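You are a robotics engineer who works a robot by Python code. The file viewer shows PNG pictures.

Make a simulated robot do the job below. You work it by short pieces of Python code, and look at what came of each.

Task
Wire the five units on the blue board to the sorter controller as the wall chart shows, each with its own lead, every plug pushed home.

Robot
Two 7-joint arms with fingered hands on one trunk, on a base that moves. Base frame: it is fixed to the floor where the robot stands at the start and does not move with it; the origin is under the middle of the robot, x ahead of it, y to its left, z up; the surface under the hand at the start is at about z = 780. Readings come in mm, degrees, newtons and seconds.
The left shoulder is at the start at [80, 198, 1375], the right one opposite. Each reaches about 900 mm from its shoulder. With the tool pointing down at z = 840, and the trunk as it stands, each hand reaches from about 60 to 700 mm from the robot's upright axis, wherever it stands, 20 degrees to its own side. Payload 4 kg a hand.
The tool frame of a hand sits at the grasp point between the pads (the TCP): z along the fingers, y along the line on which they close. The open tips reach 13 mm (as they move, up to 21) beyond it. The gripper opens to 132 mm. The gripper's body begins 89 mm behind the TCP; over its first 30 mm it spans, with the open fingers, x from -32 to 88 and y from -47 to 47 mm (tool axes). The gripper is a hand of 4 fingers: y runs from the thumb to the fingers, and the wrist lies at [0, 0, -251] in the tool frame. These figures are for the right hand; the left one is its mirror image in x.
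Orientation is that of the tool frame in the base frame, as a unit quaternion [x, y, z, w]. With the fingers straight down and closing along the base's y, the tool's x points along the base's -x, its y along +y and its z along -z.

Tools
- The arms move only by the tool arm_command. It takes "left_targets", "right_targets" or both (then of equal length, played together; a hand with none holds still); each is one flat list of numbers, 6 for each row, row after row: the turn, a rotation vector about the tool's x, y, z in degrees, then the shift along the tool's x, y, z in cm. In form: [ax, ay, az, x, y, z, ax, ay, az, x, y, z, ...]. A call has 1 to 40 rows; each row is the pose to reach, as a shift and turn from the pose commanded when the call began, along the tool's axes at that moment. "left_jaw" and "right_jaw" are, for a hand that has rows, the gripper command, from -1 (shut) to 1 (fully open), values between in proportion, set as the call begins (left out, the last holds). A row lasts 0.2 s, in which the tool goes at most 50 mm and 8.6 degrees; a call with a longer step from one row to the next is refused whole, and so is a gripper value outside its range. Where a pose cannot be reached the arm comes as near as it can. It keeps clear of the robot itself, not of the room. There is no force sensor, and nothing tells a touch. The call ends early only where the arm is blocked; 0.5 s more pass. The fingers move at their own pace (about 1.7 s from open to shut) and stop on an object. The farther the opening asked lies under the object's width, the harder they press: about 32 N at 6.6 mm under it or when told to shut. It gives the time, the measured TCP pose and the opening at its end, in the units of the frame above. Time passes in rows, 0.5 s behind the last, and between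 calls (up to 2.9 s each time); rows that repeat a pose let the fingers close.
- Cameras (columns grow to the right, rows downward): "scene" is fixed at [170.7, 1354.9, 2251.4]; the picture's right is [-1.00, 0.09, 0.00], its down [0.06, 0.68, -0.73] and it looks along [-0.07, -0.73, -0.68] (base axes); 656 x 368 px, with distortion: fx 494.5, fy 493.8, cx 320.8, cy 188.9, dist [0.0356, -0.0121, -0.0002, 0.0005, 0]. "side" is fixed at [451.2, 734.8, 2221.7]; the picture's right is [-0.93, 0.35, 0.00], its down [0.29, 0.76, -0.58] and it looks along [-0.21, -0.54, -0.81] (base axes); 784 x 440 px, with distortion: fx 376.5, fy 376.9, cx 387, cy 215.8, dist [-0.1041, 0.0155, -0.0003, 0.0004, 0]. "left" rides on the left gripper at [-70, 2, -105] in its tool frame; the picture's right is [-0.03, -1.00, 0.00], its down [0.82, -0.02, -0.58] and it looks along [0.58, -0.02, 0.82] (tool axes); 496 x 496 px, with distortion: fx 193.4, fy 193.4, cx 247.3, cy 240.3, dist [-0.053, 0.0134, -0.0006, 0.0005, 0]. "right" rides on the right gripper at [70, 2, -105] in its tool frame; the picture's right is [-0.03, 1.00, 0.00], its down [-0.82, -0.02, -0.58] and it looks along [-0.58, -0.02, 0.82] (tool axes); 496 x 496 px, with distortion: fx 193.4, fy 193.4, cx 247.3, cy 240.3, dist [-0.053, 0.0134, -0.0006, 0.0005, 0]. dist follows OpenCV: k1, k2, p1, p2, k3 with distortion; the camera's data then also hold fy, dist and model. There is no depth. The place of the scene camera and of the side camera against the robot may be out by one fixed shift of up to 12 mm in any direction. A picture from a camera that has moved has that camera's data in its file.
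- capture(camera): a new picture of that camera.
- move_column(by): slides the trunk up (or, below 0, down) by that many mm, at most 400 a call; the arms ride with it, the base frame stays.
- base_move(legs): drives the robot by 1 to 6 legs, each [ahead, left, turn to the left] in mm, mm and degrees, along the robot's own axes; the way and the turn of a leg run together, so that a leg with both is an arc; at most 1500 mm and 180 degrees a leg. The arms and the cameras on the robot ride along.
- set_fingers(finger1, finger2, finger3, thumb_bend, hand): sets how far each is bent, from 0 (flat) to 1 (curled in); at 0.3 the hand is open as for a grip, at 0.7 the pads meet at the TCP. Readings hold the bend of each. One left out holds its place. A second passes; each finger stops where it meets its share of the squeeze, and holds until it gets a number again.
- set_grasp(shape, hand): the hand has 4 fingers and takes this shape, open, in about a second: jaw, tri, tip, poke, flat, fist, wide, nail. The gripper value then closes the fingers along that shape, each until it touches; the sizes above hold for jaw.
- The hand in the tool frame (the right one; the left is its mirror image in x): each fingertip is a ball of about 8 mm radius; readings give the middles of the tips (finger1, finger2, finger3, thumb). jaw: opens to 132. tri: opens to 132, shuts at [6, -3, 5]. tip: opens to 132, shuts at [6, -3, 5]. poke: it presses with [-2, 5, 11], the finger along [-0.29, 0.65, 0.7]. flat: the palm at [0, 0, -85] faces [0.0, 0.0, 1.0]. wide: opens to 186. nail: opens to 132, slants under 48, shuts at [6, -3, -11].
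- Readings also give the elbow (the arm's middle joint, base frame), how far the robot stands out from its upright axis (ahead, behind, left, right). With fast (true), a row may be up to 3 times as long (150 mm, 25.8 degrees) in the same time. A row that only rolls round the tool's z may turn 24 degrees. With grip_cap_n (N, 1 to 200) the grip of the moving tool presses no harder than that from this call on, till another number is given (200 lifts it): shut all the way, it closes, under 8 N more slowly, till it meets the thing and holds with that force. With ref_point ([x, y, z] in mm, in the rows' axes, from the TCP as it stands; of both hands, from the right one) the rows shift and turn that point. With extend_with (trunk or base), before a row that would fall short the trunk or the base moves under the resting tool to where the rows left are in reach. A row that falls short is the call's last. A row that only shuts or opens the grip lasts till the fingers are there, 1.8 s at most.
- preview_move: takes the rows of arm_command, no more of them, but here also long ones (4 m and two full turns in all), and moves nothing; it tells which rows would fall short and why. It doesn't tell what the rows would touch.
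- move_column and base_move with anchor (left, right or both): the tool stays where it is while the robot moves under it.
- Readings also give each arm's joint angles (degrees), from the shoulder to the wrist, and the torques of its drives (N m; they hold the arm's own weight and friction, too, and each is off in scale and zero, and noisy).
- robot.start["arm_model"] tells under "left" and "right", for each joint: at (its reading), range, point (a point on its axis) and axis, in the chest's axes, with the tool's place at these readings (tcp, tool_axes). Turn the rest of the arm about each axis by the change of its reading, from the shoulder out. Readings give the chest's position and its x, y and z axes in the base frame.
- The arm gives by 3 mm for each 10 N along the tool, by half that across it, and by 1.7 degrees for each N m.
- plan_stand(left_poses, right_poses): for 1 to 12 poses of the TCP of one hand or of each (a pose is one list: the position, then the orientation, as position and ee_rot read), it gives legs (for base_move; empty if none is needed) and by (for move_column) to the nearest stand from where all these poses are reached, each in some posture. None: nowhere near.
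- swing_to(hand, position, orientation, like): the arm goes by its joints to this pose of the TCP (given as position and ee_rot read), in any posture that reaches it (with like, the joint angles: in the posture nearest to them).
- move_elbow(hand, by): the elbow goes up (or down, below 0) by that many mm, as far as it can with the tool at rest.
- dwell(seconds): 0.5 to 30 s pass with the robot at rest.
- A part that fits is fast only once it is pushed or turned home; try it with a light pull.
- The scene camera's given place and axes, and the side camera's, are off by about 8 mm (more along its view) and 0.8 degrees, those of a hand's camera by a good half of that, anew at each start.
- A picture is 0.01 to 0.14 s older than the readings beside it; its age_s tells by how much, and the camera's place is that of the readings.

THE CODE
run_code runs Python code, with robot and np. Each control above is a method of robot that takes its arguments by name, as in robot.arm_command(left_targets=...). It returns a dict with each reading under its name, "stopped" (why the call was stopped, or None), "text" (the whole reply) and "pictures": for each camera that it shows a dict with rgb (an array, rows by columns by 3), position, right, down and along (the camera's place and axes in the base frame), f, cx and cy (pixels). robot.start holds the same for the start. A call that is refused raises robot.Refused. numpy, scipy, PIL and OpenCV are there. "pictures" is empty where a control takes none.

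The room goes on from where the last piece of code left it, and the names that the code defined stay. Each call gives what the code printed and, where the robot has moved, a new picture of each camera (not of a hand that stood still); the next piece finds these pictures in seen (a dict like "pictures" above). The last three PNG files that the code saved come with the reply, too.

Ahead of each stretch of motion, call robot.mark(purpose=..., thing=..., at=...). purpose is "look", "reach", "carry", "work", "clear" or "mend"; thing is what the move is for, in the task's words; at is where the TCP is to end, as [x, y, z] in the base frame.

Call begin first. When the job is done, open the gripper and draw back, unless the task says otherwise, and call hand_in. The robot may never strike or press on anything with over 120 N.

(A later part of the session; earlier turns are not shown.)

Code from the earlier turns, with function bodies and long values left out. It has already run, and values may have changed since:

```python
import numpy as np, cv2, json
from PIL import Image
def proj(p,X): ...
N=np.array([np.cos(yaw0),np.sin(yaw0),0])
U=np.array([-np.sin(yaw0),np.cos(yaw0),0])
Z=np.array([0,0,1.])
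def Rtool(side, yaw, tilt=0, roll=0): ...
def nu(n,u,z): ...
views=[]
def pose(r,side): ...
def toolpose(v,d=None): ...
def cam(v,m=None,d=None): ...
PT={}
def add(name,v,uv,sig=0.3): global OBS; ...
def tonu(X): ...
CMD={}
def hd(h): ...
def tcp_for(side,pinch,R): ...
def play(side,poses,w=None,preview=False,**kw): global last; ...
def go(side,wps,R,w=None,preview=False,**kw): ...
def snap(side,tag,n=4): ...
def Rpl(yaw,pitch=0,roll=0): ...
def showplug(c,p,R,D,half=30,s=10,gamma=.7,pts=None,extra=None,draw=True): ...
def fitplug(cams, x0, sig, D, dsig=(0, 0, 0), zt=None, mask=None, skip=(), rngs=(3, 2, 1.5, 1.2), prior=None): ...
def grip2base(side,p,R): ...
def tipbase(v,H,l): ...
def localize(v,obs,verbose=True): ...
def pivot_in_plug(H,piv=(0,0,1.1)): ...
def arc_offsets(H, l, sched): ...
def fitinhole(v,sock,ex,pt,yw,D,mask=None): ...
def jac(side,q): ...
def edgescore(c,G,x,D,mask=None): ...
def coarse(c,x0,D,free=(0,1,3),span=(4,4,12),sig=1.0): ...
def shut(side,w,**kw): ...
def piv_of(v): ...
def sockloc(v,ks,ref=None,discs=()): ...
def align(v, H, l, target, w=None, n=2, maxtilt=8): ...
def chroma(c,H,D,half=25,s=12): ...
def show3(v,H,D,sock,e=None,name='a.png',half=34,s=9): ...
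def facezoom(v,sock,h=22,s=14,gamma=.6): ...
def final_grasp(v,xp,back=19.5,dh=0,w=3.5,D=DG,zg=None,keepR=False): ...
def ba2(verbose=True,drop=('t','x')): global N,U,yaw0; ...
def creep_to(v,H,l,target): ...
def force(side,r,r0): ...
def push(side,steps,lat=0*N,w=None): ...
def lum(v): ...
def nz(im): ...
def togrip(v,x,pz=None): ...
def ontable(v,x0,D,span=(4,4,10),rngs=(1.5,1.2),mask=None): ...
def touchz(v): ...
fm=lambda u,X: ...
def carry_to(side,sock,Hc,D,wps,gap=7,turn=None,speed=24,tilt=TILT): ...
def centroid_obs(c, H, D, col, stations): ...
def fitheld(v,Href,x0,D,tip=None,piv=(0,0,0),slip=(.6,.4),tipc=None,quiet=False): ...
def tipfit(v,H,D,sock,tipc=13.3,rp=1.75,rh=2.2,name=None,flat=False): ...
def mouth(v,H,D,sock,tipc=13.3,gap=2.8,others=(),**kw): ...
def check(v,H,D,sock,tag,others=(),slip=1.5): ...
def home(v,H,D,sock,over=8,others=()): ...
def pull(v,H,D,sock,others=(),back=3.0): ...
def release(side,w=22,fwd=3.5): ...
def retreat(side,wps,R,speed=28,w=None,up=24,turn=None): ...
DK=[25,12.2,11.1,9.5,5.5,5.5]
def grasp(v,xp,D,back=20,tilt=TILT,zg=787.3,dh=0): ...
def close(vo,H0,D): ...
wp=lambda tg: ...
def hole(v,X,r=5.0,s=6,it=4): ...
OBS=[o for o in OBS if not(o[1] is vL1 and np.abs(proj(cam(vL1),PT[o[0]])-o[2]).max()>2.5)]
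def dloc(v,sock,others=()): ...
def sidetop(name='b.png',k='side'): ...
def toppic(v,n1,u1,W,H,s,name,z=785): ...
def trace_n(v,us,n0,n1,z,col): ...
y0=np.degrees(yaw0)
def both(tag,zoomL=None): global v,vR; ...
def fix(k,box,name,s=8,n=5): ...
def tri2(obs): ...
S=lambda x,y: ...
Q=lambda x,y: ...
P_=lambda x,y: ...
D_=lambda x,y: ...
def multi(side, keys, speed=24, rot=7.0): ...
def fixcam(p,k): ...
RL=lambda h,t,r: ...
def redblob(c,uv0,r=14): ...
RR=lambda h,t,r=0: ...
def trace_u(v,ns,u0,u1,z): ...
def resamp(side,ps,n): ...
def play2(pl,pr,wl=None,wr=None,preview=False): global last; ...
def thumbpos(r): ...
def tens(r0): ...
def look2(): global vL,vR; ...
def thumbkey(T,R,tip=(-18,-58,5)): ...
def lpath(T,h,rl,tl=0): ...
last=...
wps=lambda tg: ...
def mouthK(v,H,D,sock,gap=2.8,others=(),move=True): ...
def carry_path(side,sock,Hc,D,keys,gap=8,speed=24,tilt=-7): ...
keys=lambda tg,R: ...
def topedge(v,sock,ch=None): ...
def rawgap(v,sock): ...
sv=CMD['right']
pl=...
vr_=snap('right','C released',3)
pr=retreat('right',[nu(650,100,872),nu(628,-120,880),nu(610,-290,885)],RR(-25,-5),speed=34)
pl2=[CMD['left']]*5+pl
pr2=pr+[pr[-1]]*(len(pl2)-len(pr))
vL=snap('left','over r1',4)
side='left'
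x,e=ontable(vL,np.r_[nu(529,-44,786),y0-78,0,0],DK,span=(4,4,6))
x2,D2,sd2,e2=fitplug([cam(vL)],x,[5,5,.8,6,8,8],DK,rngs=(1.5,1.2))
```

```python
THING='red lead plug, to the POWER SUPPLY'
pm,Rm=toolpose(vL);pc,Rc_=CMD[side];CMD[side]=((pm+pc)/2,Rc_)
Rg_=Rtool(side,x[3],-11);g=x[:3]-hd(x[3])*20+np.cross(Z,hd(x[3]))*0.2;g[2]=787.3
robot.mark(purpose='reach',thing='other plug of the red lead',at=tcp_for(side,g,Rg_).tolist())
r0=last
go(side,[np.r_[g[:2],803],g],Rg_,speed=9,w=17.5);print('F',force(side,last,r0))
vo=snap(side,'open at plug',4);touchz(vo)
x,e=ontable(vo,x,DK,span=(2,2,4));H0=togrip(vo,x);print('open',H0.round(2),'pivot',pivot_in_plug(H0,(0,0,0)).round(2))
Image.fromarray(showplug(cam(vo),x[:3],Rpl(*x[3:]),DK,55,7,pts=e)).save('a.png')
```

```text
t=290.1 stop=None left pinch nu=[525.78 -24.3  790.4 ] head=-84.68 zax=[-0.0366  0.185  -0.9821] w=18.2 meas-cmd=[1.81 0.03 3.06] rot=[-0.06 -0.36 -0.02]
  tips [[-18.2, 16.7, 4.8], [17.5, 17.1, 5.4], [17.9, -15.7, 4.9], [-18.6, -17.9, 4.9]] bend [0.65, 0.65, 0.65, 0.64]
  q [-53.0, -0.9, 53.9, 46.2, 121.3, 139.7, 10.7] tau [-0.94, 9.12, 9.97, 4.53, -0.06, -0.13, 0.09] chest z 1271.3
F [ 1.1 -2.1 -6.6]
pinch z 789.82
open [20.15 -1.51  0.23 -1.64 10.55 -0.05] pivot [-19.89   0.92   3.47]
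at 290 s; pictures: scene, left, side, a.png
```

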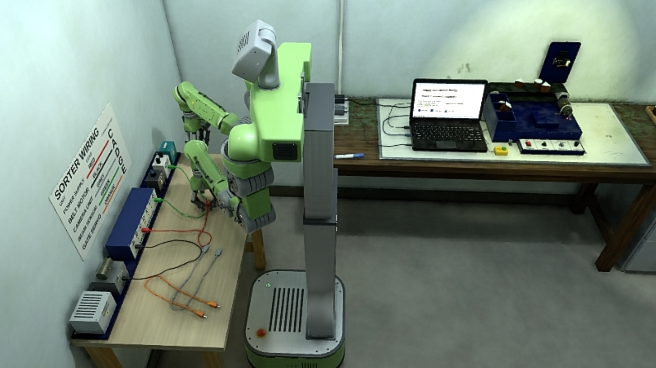

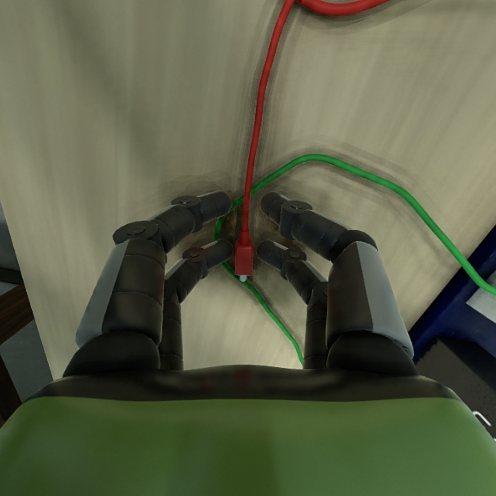

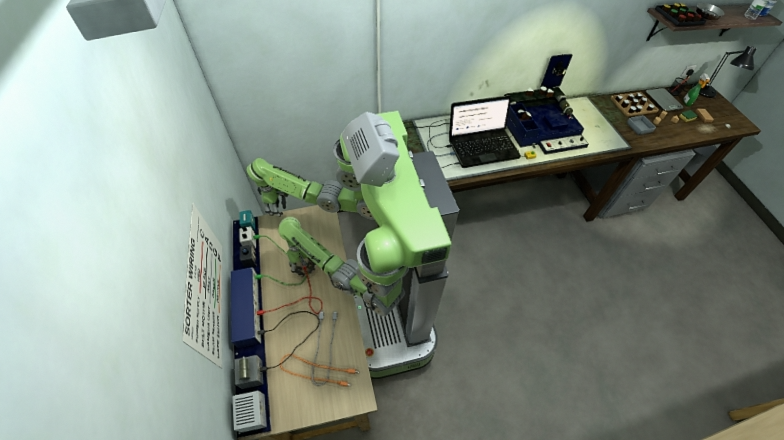

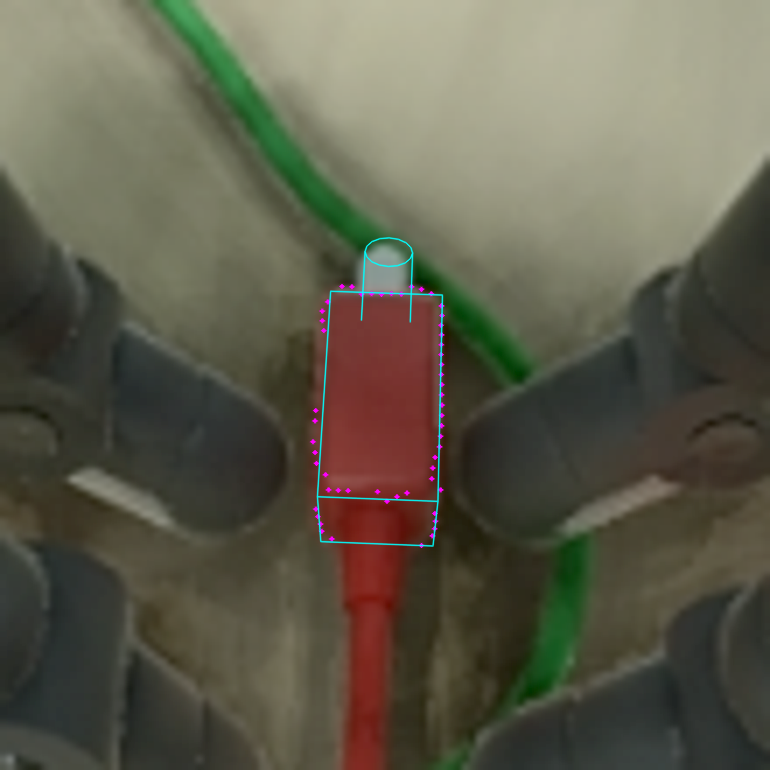

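```python
v,Hc=close(vo,H0,DK)
VV=list(views.values()) if isinstance(views,dict) else views
vb=[w for w in VV if w['tag']=='belt done'][-1]
print('pw before',tonu(PT['pw']).round(1),[ (o[1]['tag']) for o in OBS if o[0]=='pw'],[ (o[1]['tag']) for o in OBS if o[0]=='belt'])
uv=hole(vb,PT['pw'],r=6);print(uv-proj(cam(vb),PT['pw']))
Image.fromarray(facezoom(vb,'pw',h=20,s=12)).save('a.png')
p0=grip2base(side,*CMD[side])[0]
keys=lambda tg,R:[(p0+Z*30,RL(-77,-11,0)),(nu(555,50,850),RL(-65,-10,0)),(nu(590,250,856),RL(-35,-9,0)),(nu(620,440,852),RL(-6,-9,0)),(tg-N*32+Z*5,R)]
pp,tg,Rt=carry_path(side,'pw',Hc,DK,keys,speed=28,gap=10,tilt=-9)
print(len(pp),tonu(tg));print(play(side,pp,preview=True)['text'])
```

```text
t=291.7 stop=None left pinch nu=[523.94 -24.74 788.67] head=-84.60 zax=[-0.0384  0.1862 -0.9818] w=3.7 meas-cmd=[-0.05 -0.42  1.36] rot=[ 0.02 -0.27  0.07]
  tips [[-18.1, 3.9, 3.6], [18.5, 11.4, 2.5], [17.9, -9.7, 2.9], [-18.6, -4.4, 2.7]] bend [0.72, 0.69, 0.7, 0.72]
  q [-53.1, -1.0, 53.7, 46.3, 121.3, 139.5, 11.0] tau [-0.54, 10.31, 11.25, 5.0, -0.42, 0.14, -0.01] chest z 1271.3
held [20.62 -1.34  1.77 -1.66 10.01 -0.02] pivot [-20.65   0.74   1.85] was [-20.18   0.     1.89] W 13.6 nco 5 sd [0.34 0.13 0.42 0.31 1.04 0.96]
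pw before [724.9 516.2 829. ] ['belt gap'] ['k1 pre', 'low', 'belt gap', 'over k2']
[ 0.16877314 -0.56218401]
28 [684.70882818 516.19503594 830.34792279]
every row is in reach
left fingertips at the last pose, as now bent (base frame): [[711.0, 420.0, 838.0], [745.0, 408.0, 833.0], [748.0, 430.0, 833.0], [711.0, 430.0, 839.0]]
at 292 s; pictures: scene, left, side, b.png, a.png
```

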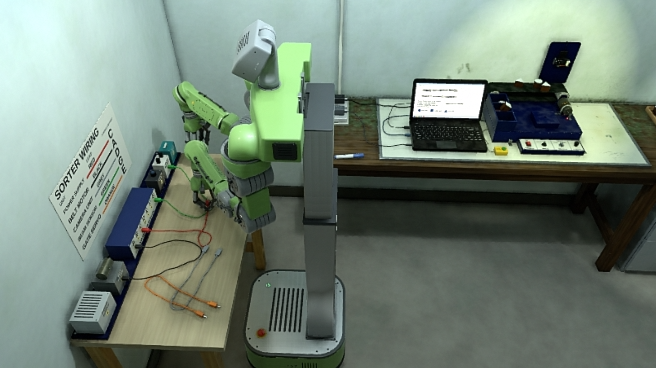

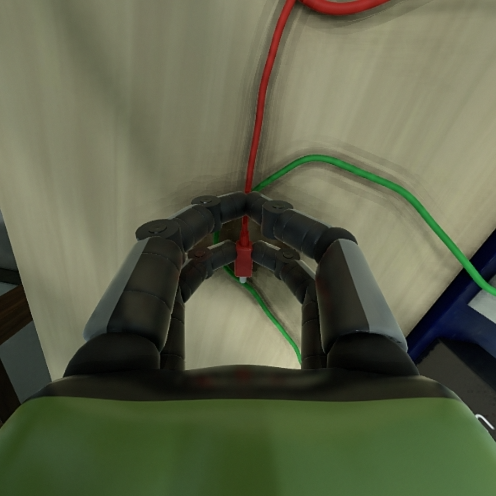

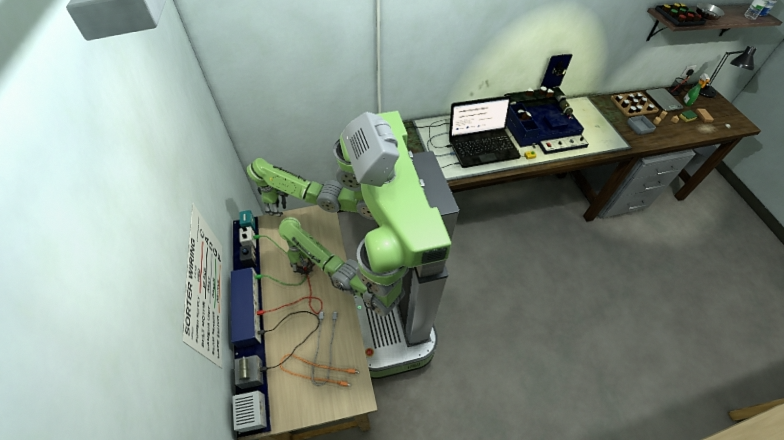

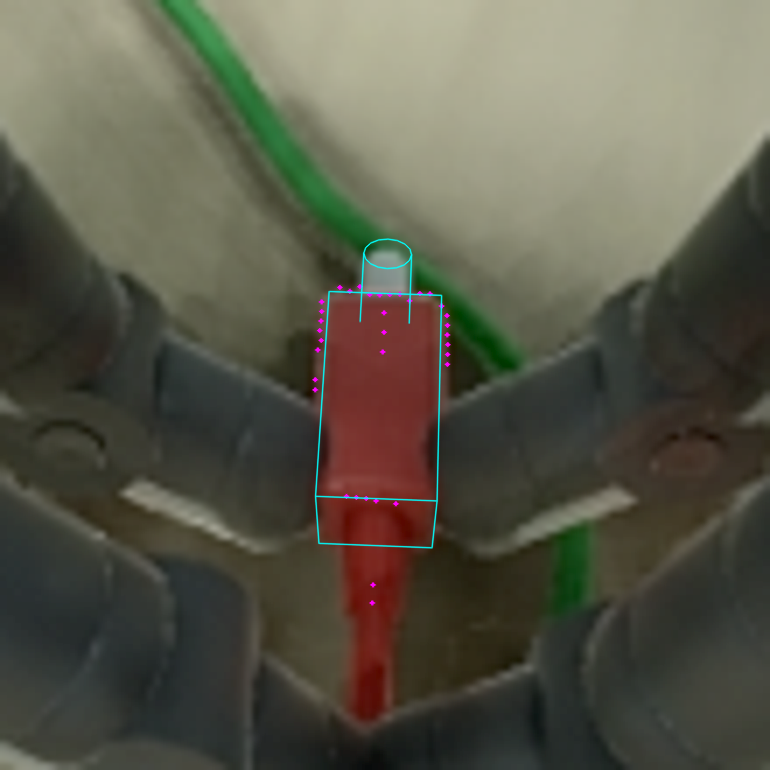

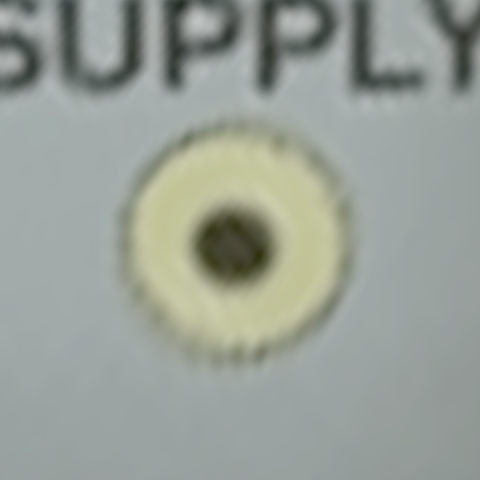

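```python
robot.mark(purpose='carry',thing=THING,at=tcp_for(side,tg,Rt).tolist())
r0=last
play(side,pp)
v=snap(side,'pw gap',5)
uv=hole(v,PT['pw'],r=6);print('hole-pred',uv-proj(cam(v),PT['pw']))
add('pw',vb,hole(vb,PT['pw'],r=6));add('pw',v,uv)
PT0={k:q.copy() for k,q in PT.items()};ba2(verbose=False)
for k in ('pw','belt','C','D','E','cam','servo'): print(k,tonu(PT[k]).round(2),tonu(PT[k]-PT0[k]).round(2))
dloc(v,'pw')
H,e=fitheld(v,Hc,Hc,DK,slip=(1.0,.4))
print('tip-sock',tonu(tipbase(v,H,9.5)-PT['pw']).round(2))
show3(v,H,DK,'pw',e)
```

```text
t=298.3 stop=None left pinch nu=[683.38 516.25 831.69] head=-7.47 zax=[-0.1479 -0.0003 -0.989 ] w=3.9 meas-cmd=[-1.39 -0.02  1.2 ] rot=[ 0.02 -0.49  0.23]
  tips [[-18.1, 3.9, 3.6], [18.5, 11.4, 2.5], [17.9, -9.7, 2.9], [-18.3, -4.2, 3.1]] bend [0.72, 0.69, 0.7, 0.72]
  q [24.0, 9.5, 50.5, 43.4, 119.1, 144.3, 7.5] tau [-0.92, 12.84, 12.67, 6.14, -0.29, 0.17, 0.02] chest z 1272.4
hole-pred [ 0.10984773 -0.63115714]
pw [724.78 516.26 828.84] [-0.18  0.21 -0.2 ]
belt [725.01 381.36 829.4 ] [-0.05  0.08 -0.07]
C [725.32 161.73 829.13] [-0.02  0.04 -0.02]
D [725.33 121.73 829.15] [-0.01  0.04 -0.02]
E [725.32  81.75 829.07] [ 0.    0.04 -0.02]
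cam [ 725.86 -103.03  828.57] [ 0.02  0.03 -0.01]
servo [ 725.02 -291.75  829.01] [ 0.08 -0.01 -0.02]
loc [0.21 0.17 0.18] {'pw': [0.04, 0.06]}
disc r 9.70 n 36
held [21.21 -0.91  0.69 -0.61  6.69 -0.26] pivot [-21.16   0.67   1.79] was [-20.65   0.74   1.85] W 12.4 nco 5 sd [0.32 0.13 0.34 0.31 0.7  0.95]
tip-sock [-10.65   0.15   0.15]
at 298 s; pictures: scene, left, side, a.png
```

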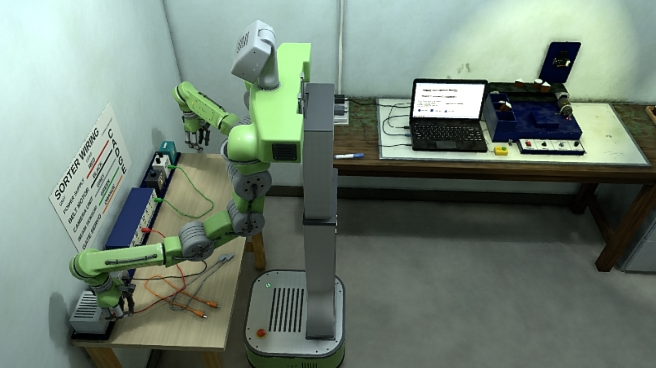

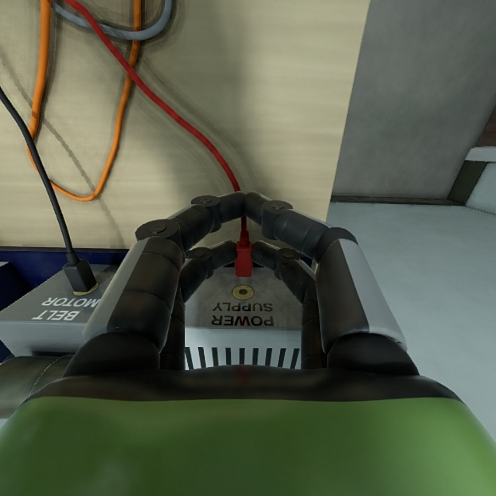

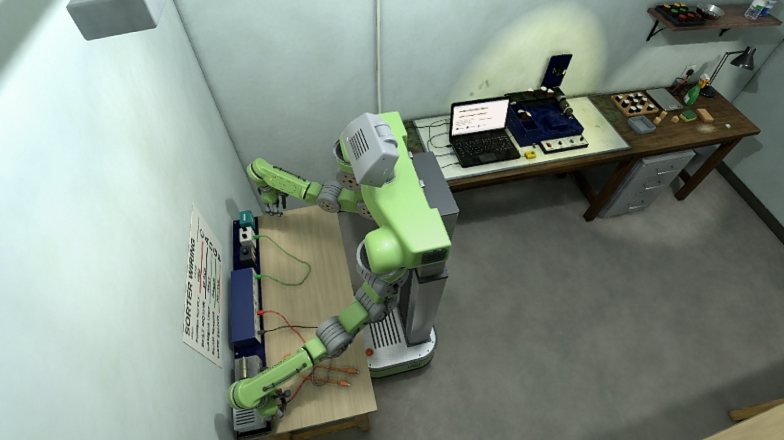

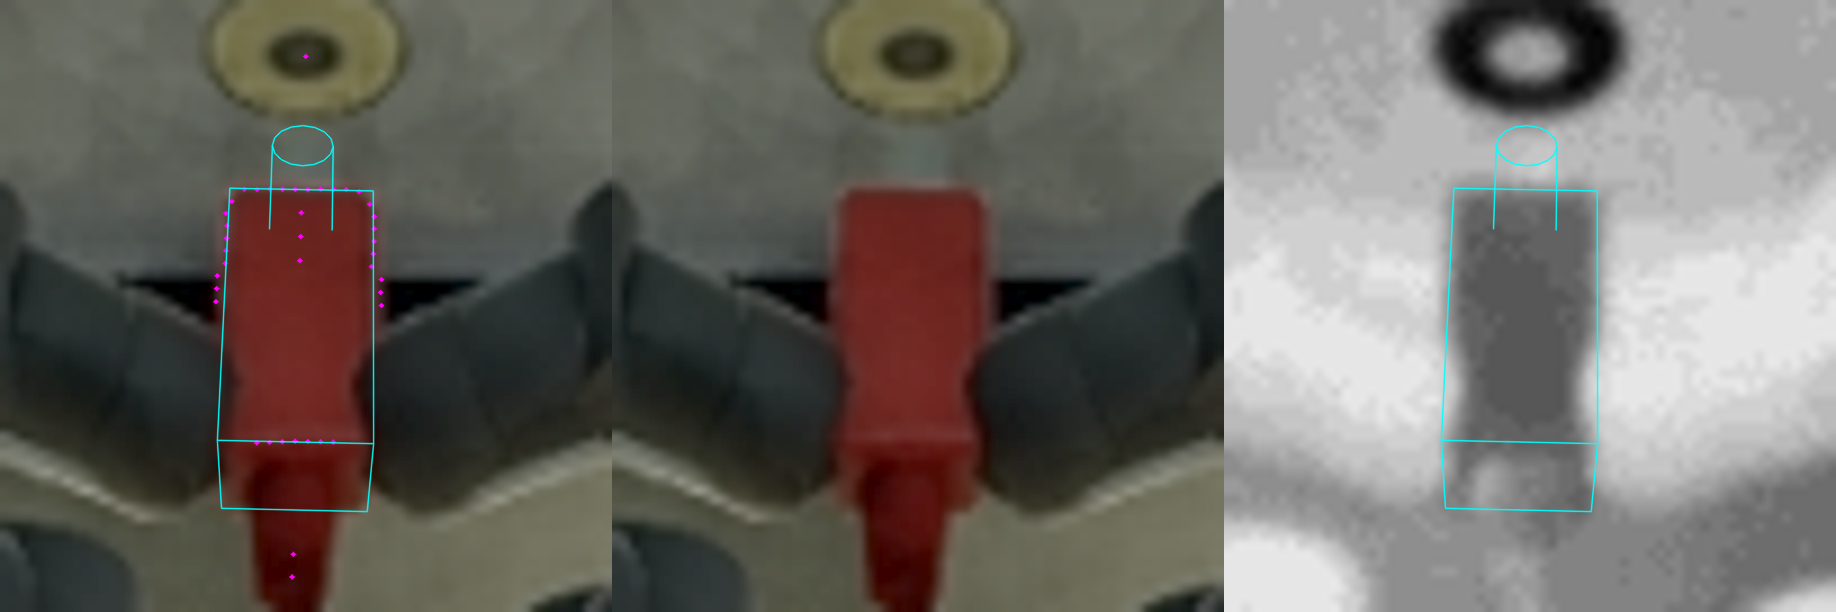

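```python
vgap=v
v,H1=mouthK(v,H,DK,'pw',gap=2.5)
Image.fromarray(np.hstack([facezoom(v,'pw',h=20,s=14),facezoom(v,'belt',h=20,s=14),facezoom(vgap,'belt',h=20,s=14)])).save('b.png')
```

```text
t=298.8 stop=None left pinch nu=[691.15 515.29 830.66] head=-7.59 zax=[-0.1499 -0.0002 -0.9887] w=3.9 meas-cmd=[-0.55 -1.81 -0.96] rot=[ 0.03  0.05 -0.14]
  tips [[-18.1, 3.9, 3.6], [18.5, 11.4, 2.5], [17.9, -9.7, 2.9], [-18.3, -4.2, 3.1]] bend [0.72, 0.69, 0.7, 0.72]
  q [23.5, 11.5, 48.6, 42.7, 119.8, 143.5, 8.5] tau [-0.23, 13.32, 12.8, 6.28, -0.22, 0.11, 0.03] chest z 1272.4
loc [0.14 0.67 0.13] {'pw': [0.12, 0.04]}
disc r 9.69 n 36
tipfit px [-0.35  0.81  0.15  0.2   0.56] sd [0.22 0.09] rms 1.93
held [21.12 -1.2   1.12 -1.18  7.92 -2.34] pivot [-21.09   0.7    1.83] was [-21.16   0.67   1.79] W 12.5 nco 5 sd [0.2  0.08 0.23 0.21 0.61 0.72]
tip-sock: rigid [-2.99 -1.22 -0.98] body [-2.97 -1.28 -0.94] with tip [-3.01 -1.62 -0.33] seen-cmd [-0.48 -1.14 -0.96]
at 299 s; pictures: scene, left, side, c.png, a.png, b.png
```

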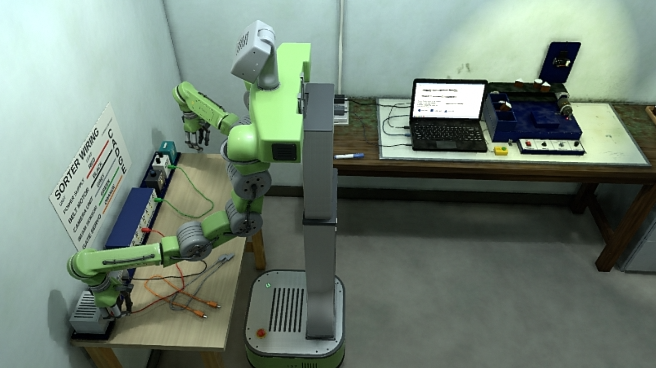

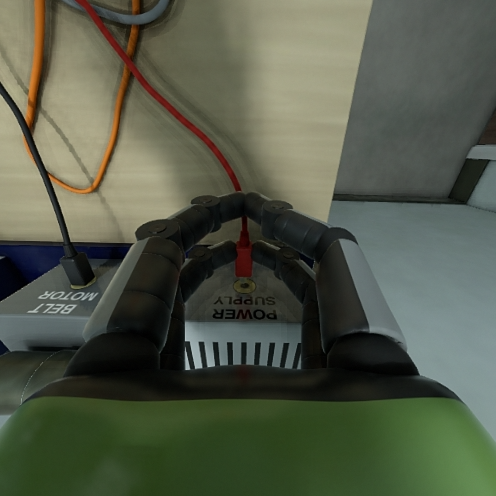

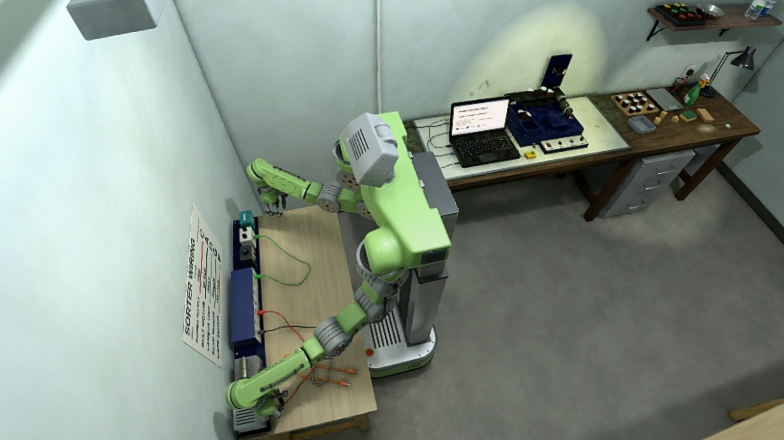

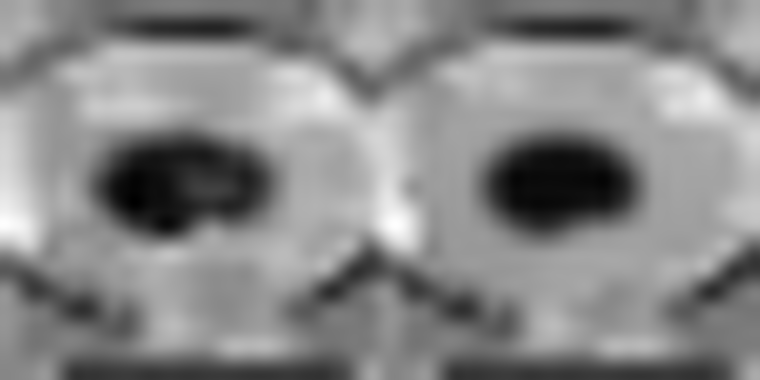

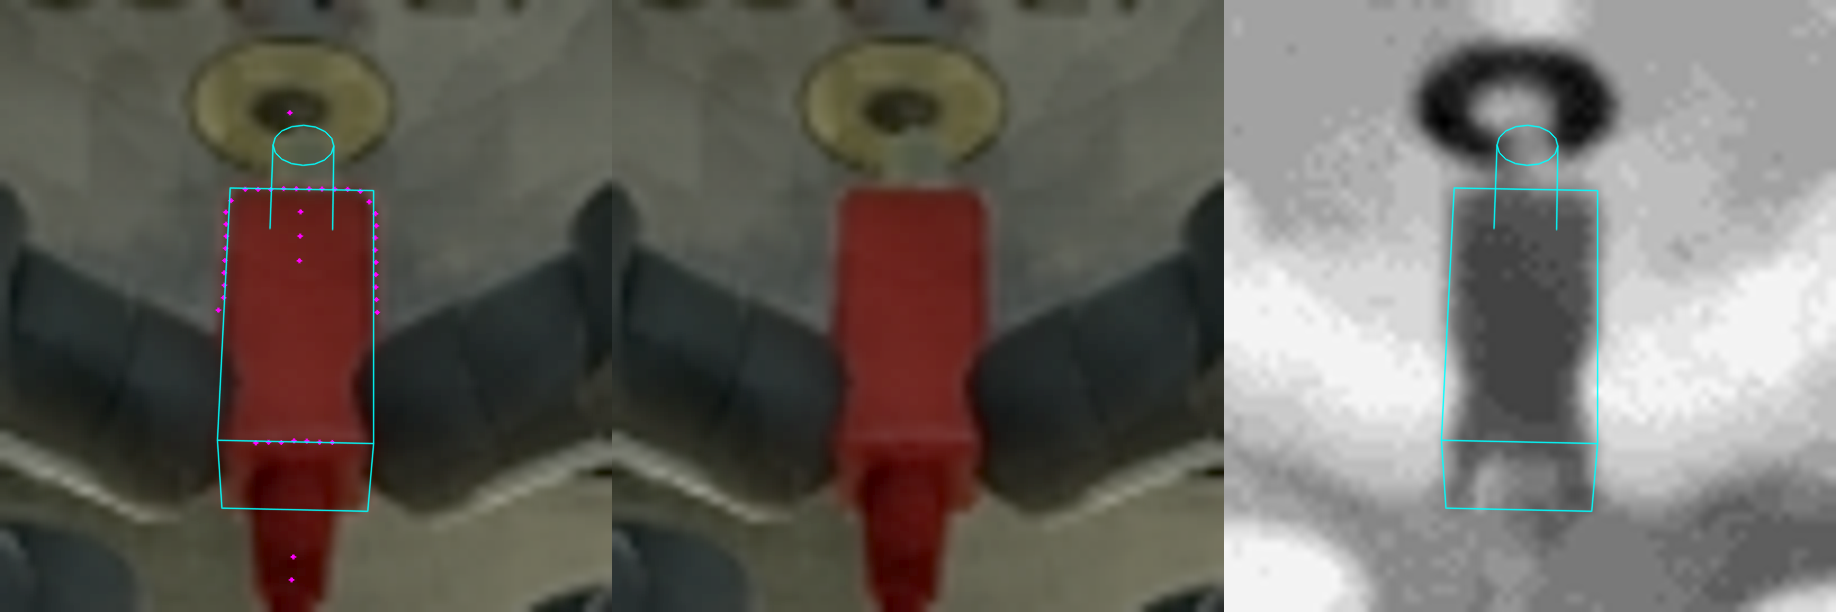

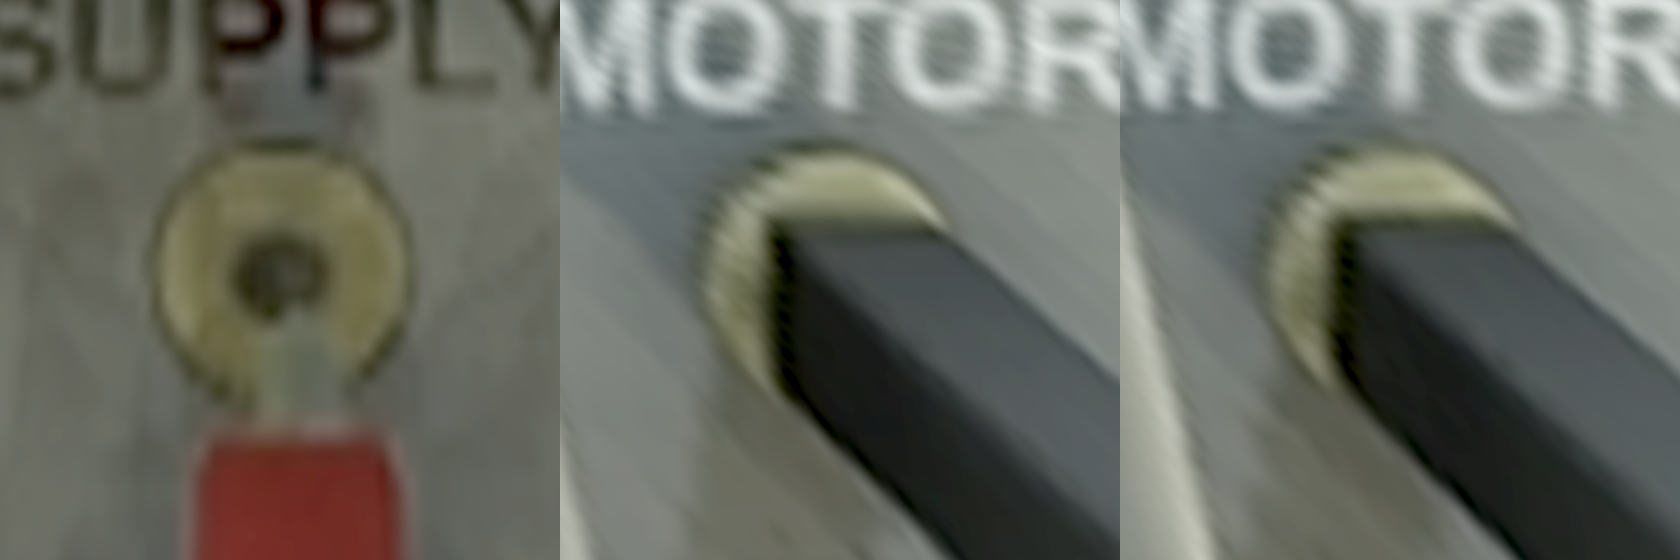

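```python
robot.mark(purpose='work',thing='push red plug into the POWER SUPPLY socket',at=(CMD[side][0]+N*13).tolist())
R0_=last
push(side,(1.2,4.5,7.5),lat=U*1.4+Z*0.9)
v,H2,e=check(v,H1,DK,'pw','in')
show3(v,H2,DK,'pw',e)
Image.fromarray(facezoom(v,'pw',h=20,s=14)).save('b.png')
```

```text
t=300.1 stop=None left pinch nu=[697.93 518.75 831.03] head=-7.48 zax=[-0.1517 -0.0025 -0.9884] w=3.9 meas-cmd=[-1.25  0.23 -1.46] rot=[-0.08  0.16 -0.02]
  tips [[-18.1, 3.9, 3.6], [18.5, 11.4, 2.5], [17.9, -9.7, 2.9], [-18.3, -4.2, 3.1]] bend [0.72, 0.69, 0.7, 0.72]
  q [23.4, 14.0, 46.5, 41.7, 120.5, 142.6, 9.5] tau [-1.55, 15.73, 13.63, 6.61, 0.13, -0.25, 0.08] chest z 1272.0
loc [-0.3  -0.6  -0.22] {'pw': [-0.11, -0.07]}
disc r 9.51 n 36
held [21.2  -1.09  0.66 -0.91  6.57 -0.38] pivot [-21.15   0.74   1.78] was [-21.17   0.69   1.78] W 12.6 nco 5 sd [0.35 0.13 0.39 0.31 0.86 0.93]
in face-sock [-6.12  0.54 -1.16] rigid [-6.09  0.68 -1.1 ] seen-cmd [-1.59 -0.68 -2.25] F [ 5.9  0.7 -1.7] edge -3.9
at 300 s; pictures: scene, left, side, a.png, b.png
```

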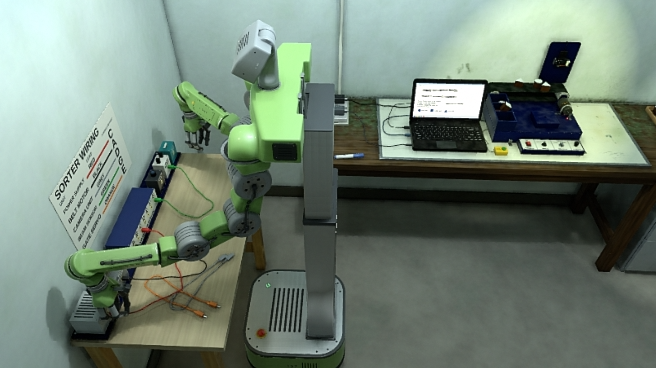

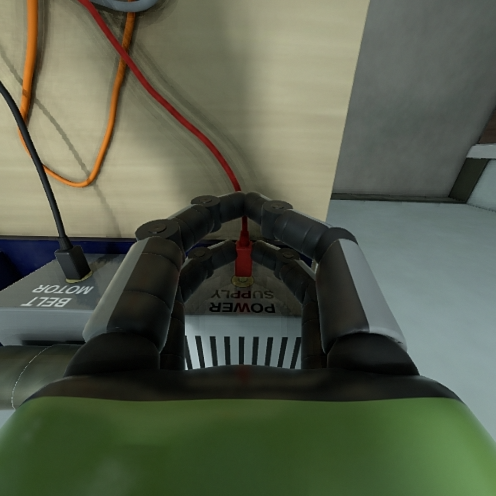

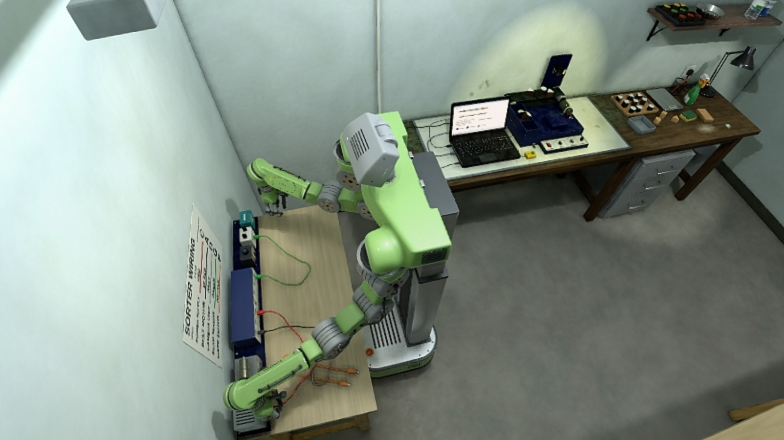

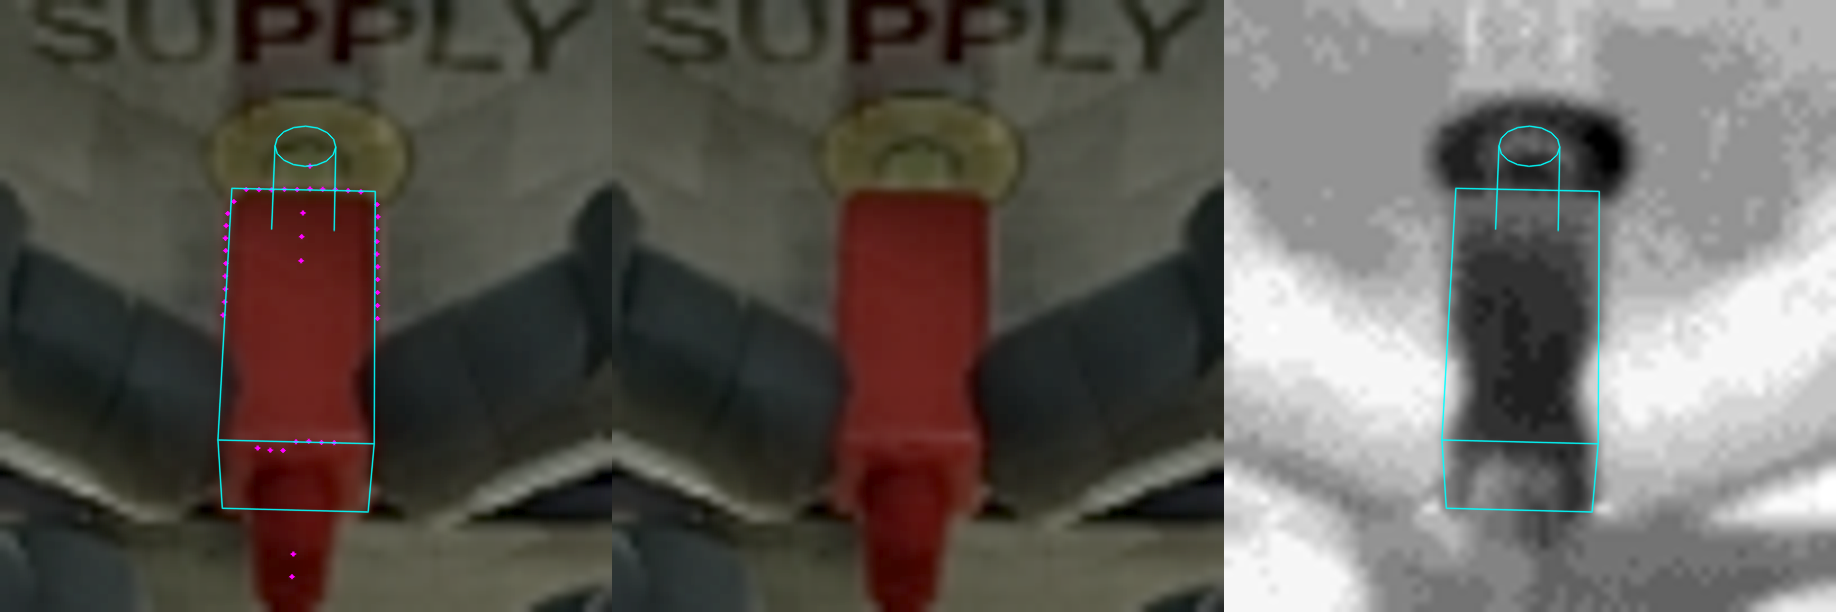

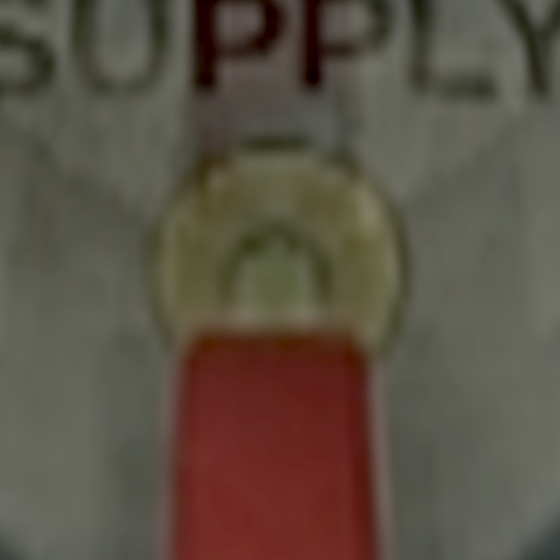

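```python
rem=-(tipbase(v,H2,0)-PT['pw'])@N-(CMD[side][0]-toolpose(v)[0])@N;print(rem)
push(side,(rem*.5,rem,rem+3.5,rem+6.5,rem+8.5),lat=-U*0.5+Z*0.1)
v,H3,e=check(v,H2,DK,'pw','home')
vbh=[w for w in VV if w['tag']=='home' and w['side']=='left'][-1]
Image.fromarray(np.hstack([facezoom(v,'pw',h=20,s=14),facezoom(vbh,'belt',h=20,s=14)])).save('b.png')
show3(v,H3,DK,'pw',e)
```

```text
4.534656074091564
t=301.4 stop=None left pinch nu=[705.88 517.24 831.16] head=-7.37 zax=[-0.1557 -0.0029 -0.9878] w=3.9 meas-cmd=[-6.3  -0.81 -1.36] rot=[-0.09  0.38  0.1 ]
  tips [[-18.1, 3.9, 3.6], [18.5, 11.4, 2.5], [17.9, -9.7, 2.9], [-18.3, -4.2, 3.1]] bend [0.72, 0.69, 0.7, 0.72]
  q [22.7, 17.4, 43.5, 40.4, 121.5, 141.3, 11.3] tau [-5.04, 20.04, 15.65, 8.53, 1.79, -0.52, 0.03] chest z 1273.6
loc [-1.18  0.72 -0.73] {'pw': [0.12, -0.21]}
disc r 7.85 n 36
held [19.95 -0.75  1.08 -0.19  8.3  -0.69] pivot [-19.9    0.67   1.82] was [-21.15   0.74   1.78] W 12.9 nco 5 sd [0.32 0.14 0.35 0.32 0.76 0.94]
home face-sock [-0.79  1.34 -0.85] rigid [ 0.38  1.   -1.46] seen-cmd [-8.07  0.14 -2.47] F [19.2 -1.  -4.1] edge 3.2
at 301 s; pictures: scene, left, side, b.png, a.png
```

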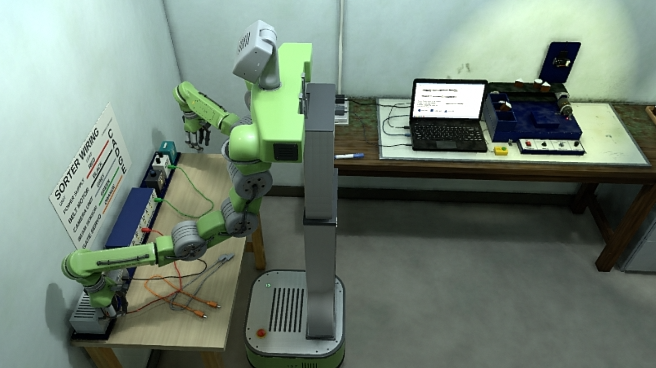

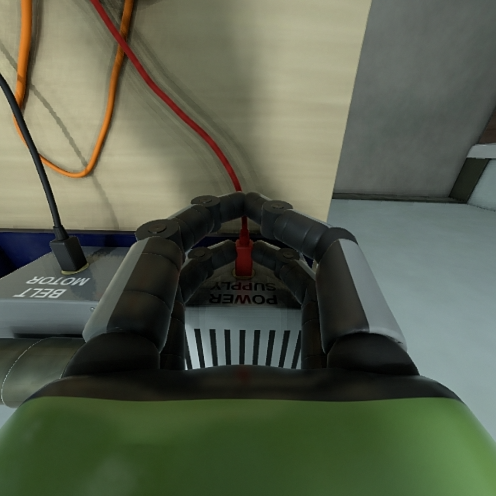

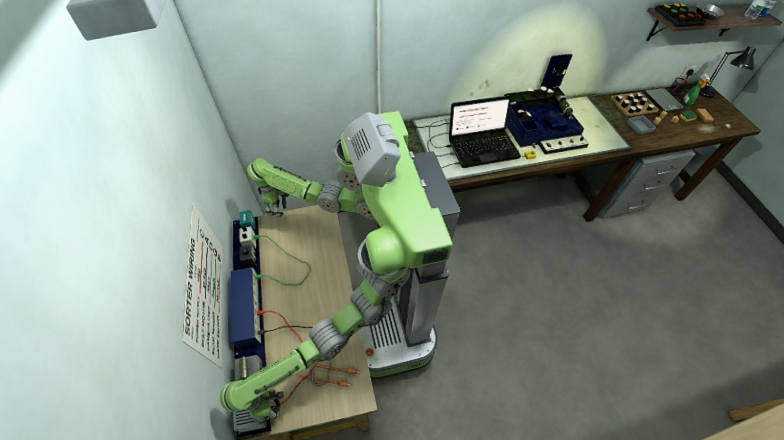

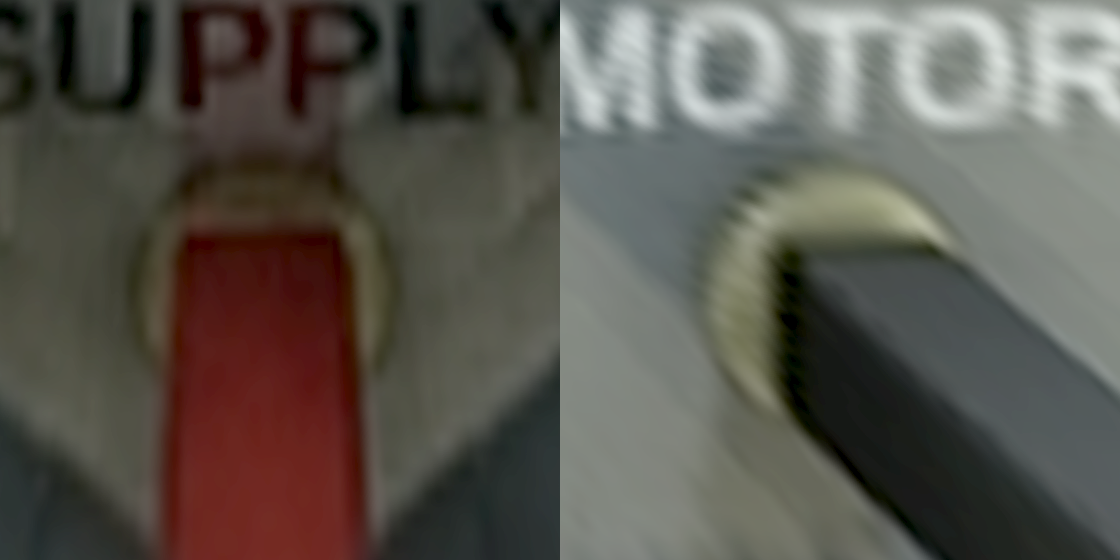

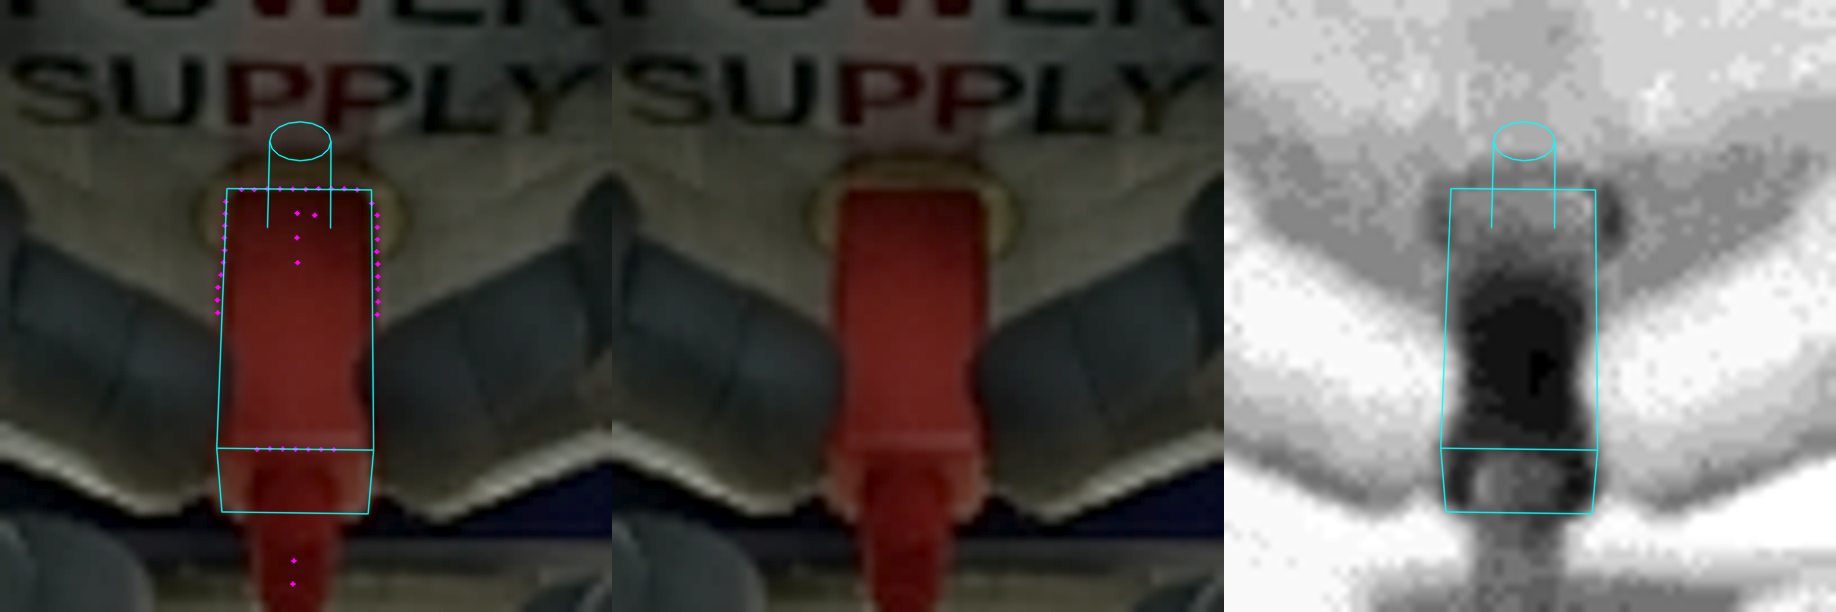

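```python
vh=v
df=(CMD[side][0]-pose(last,side)[0])@N;print(df)
push(side,(-df*.6,-df-4.0))
v=snap(side,'pull',4);print('F',force(side,last,R0_))
vh.pop('d',None)
Image.fromarray(np.hstack([facezoom(vh,'pw',h=20,s=14),facezoom(v,'pw',h=20,s=14),facezoom(v,'belt',h=20,s=14)])).save('b.png')
sidetop('a.png','scene');sidetop('c.png')
```

```text
6.301152790814877
t=302.1 stop=None left pinch nu=[704.36 518.12 830.09] head=-7.48 zax=[-0.1538 -0.0006 -0.9881] w=3.8 meas-cmd=[ 2.47  0.09 -2.46] rot=[ 0.02  0.28 -0.03]
  tips [[-18.1, 3.9, 3.6], [17.8, 11.1, 3.3], [17.6, -11.5, 2.7], [-18.3, -4.2, 3.1]] bend [0.72, 0.69, 0.69, 0.72]
  q [23.0, 14.9, 45.7, 41.7, 120.8, 142.3, 10.1] tau [-0.57, 13.28, 12.4, 5.84, -0.14, 0.79, -0.08] chest z 1273.1
F [-3.9 -2.3  2.6]
at 302 s; pictures: scene, side, b.png, a.png, c.png
```

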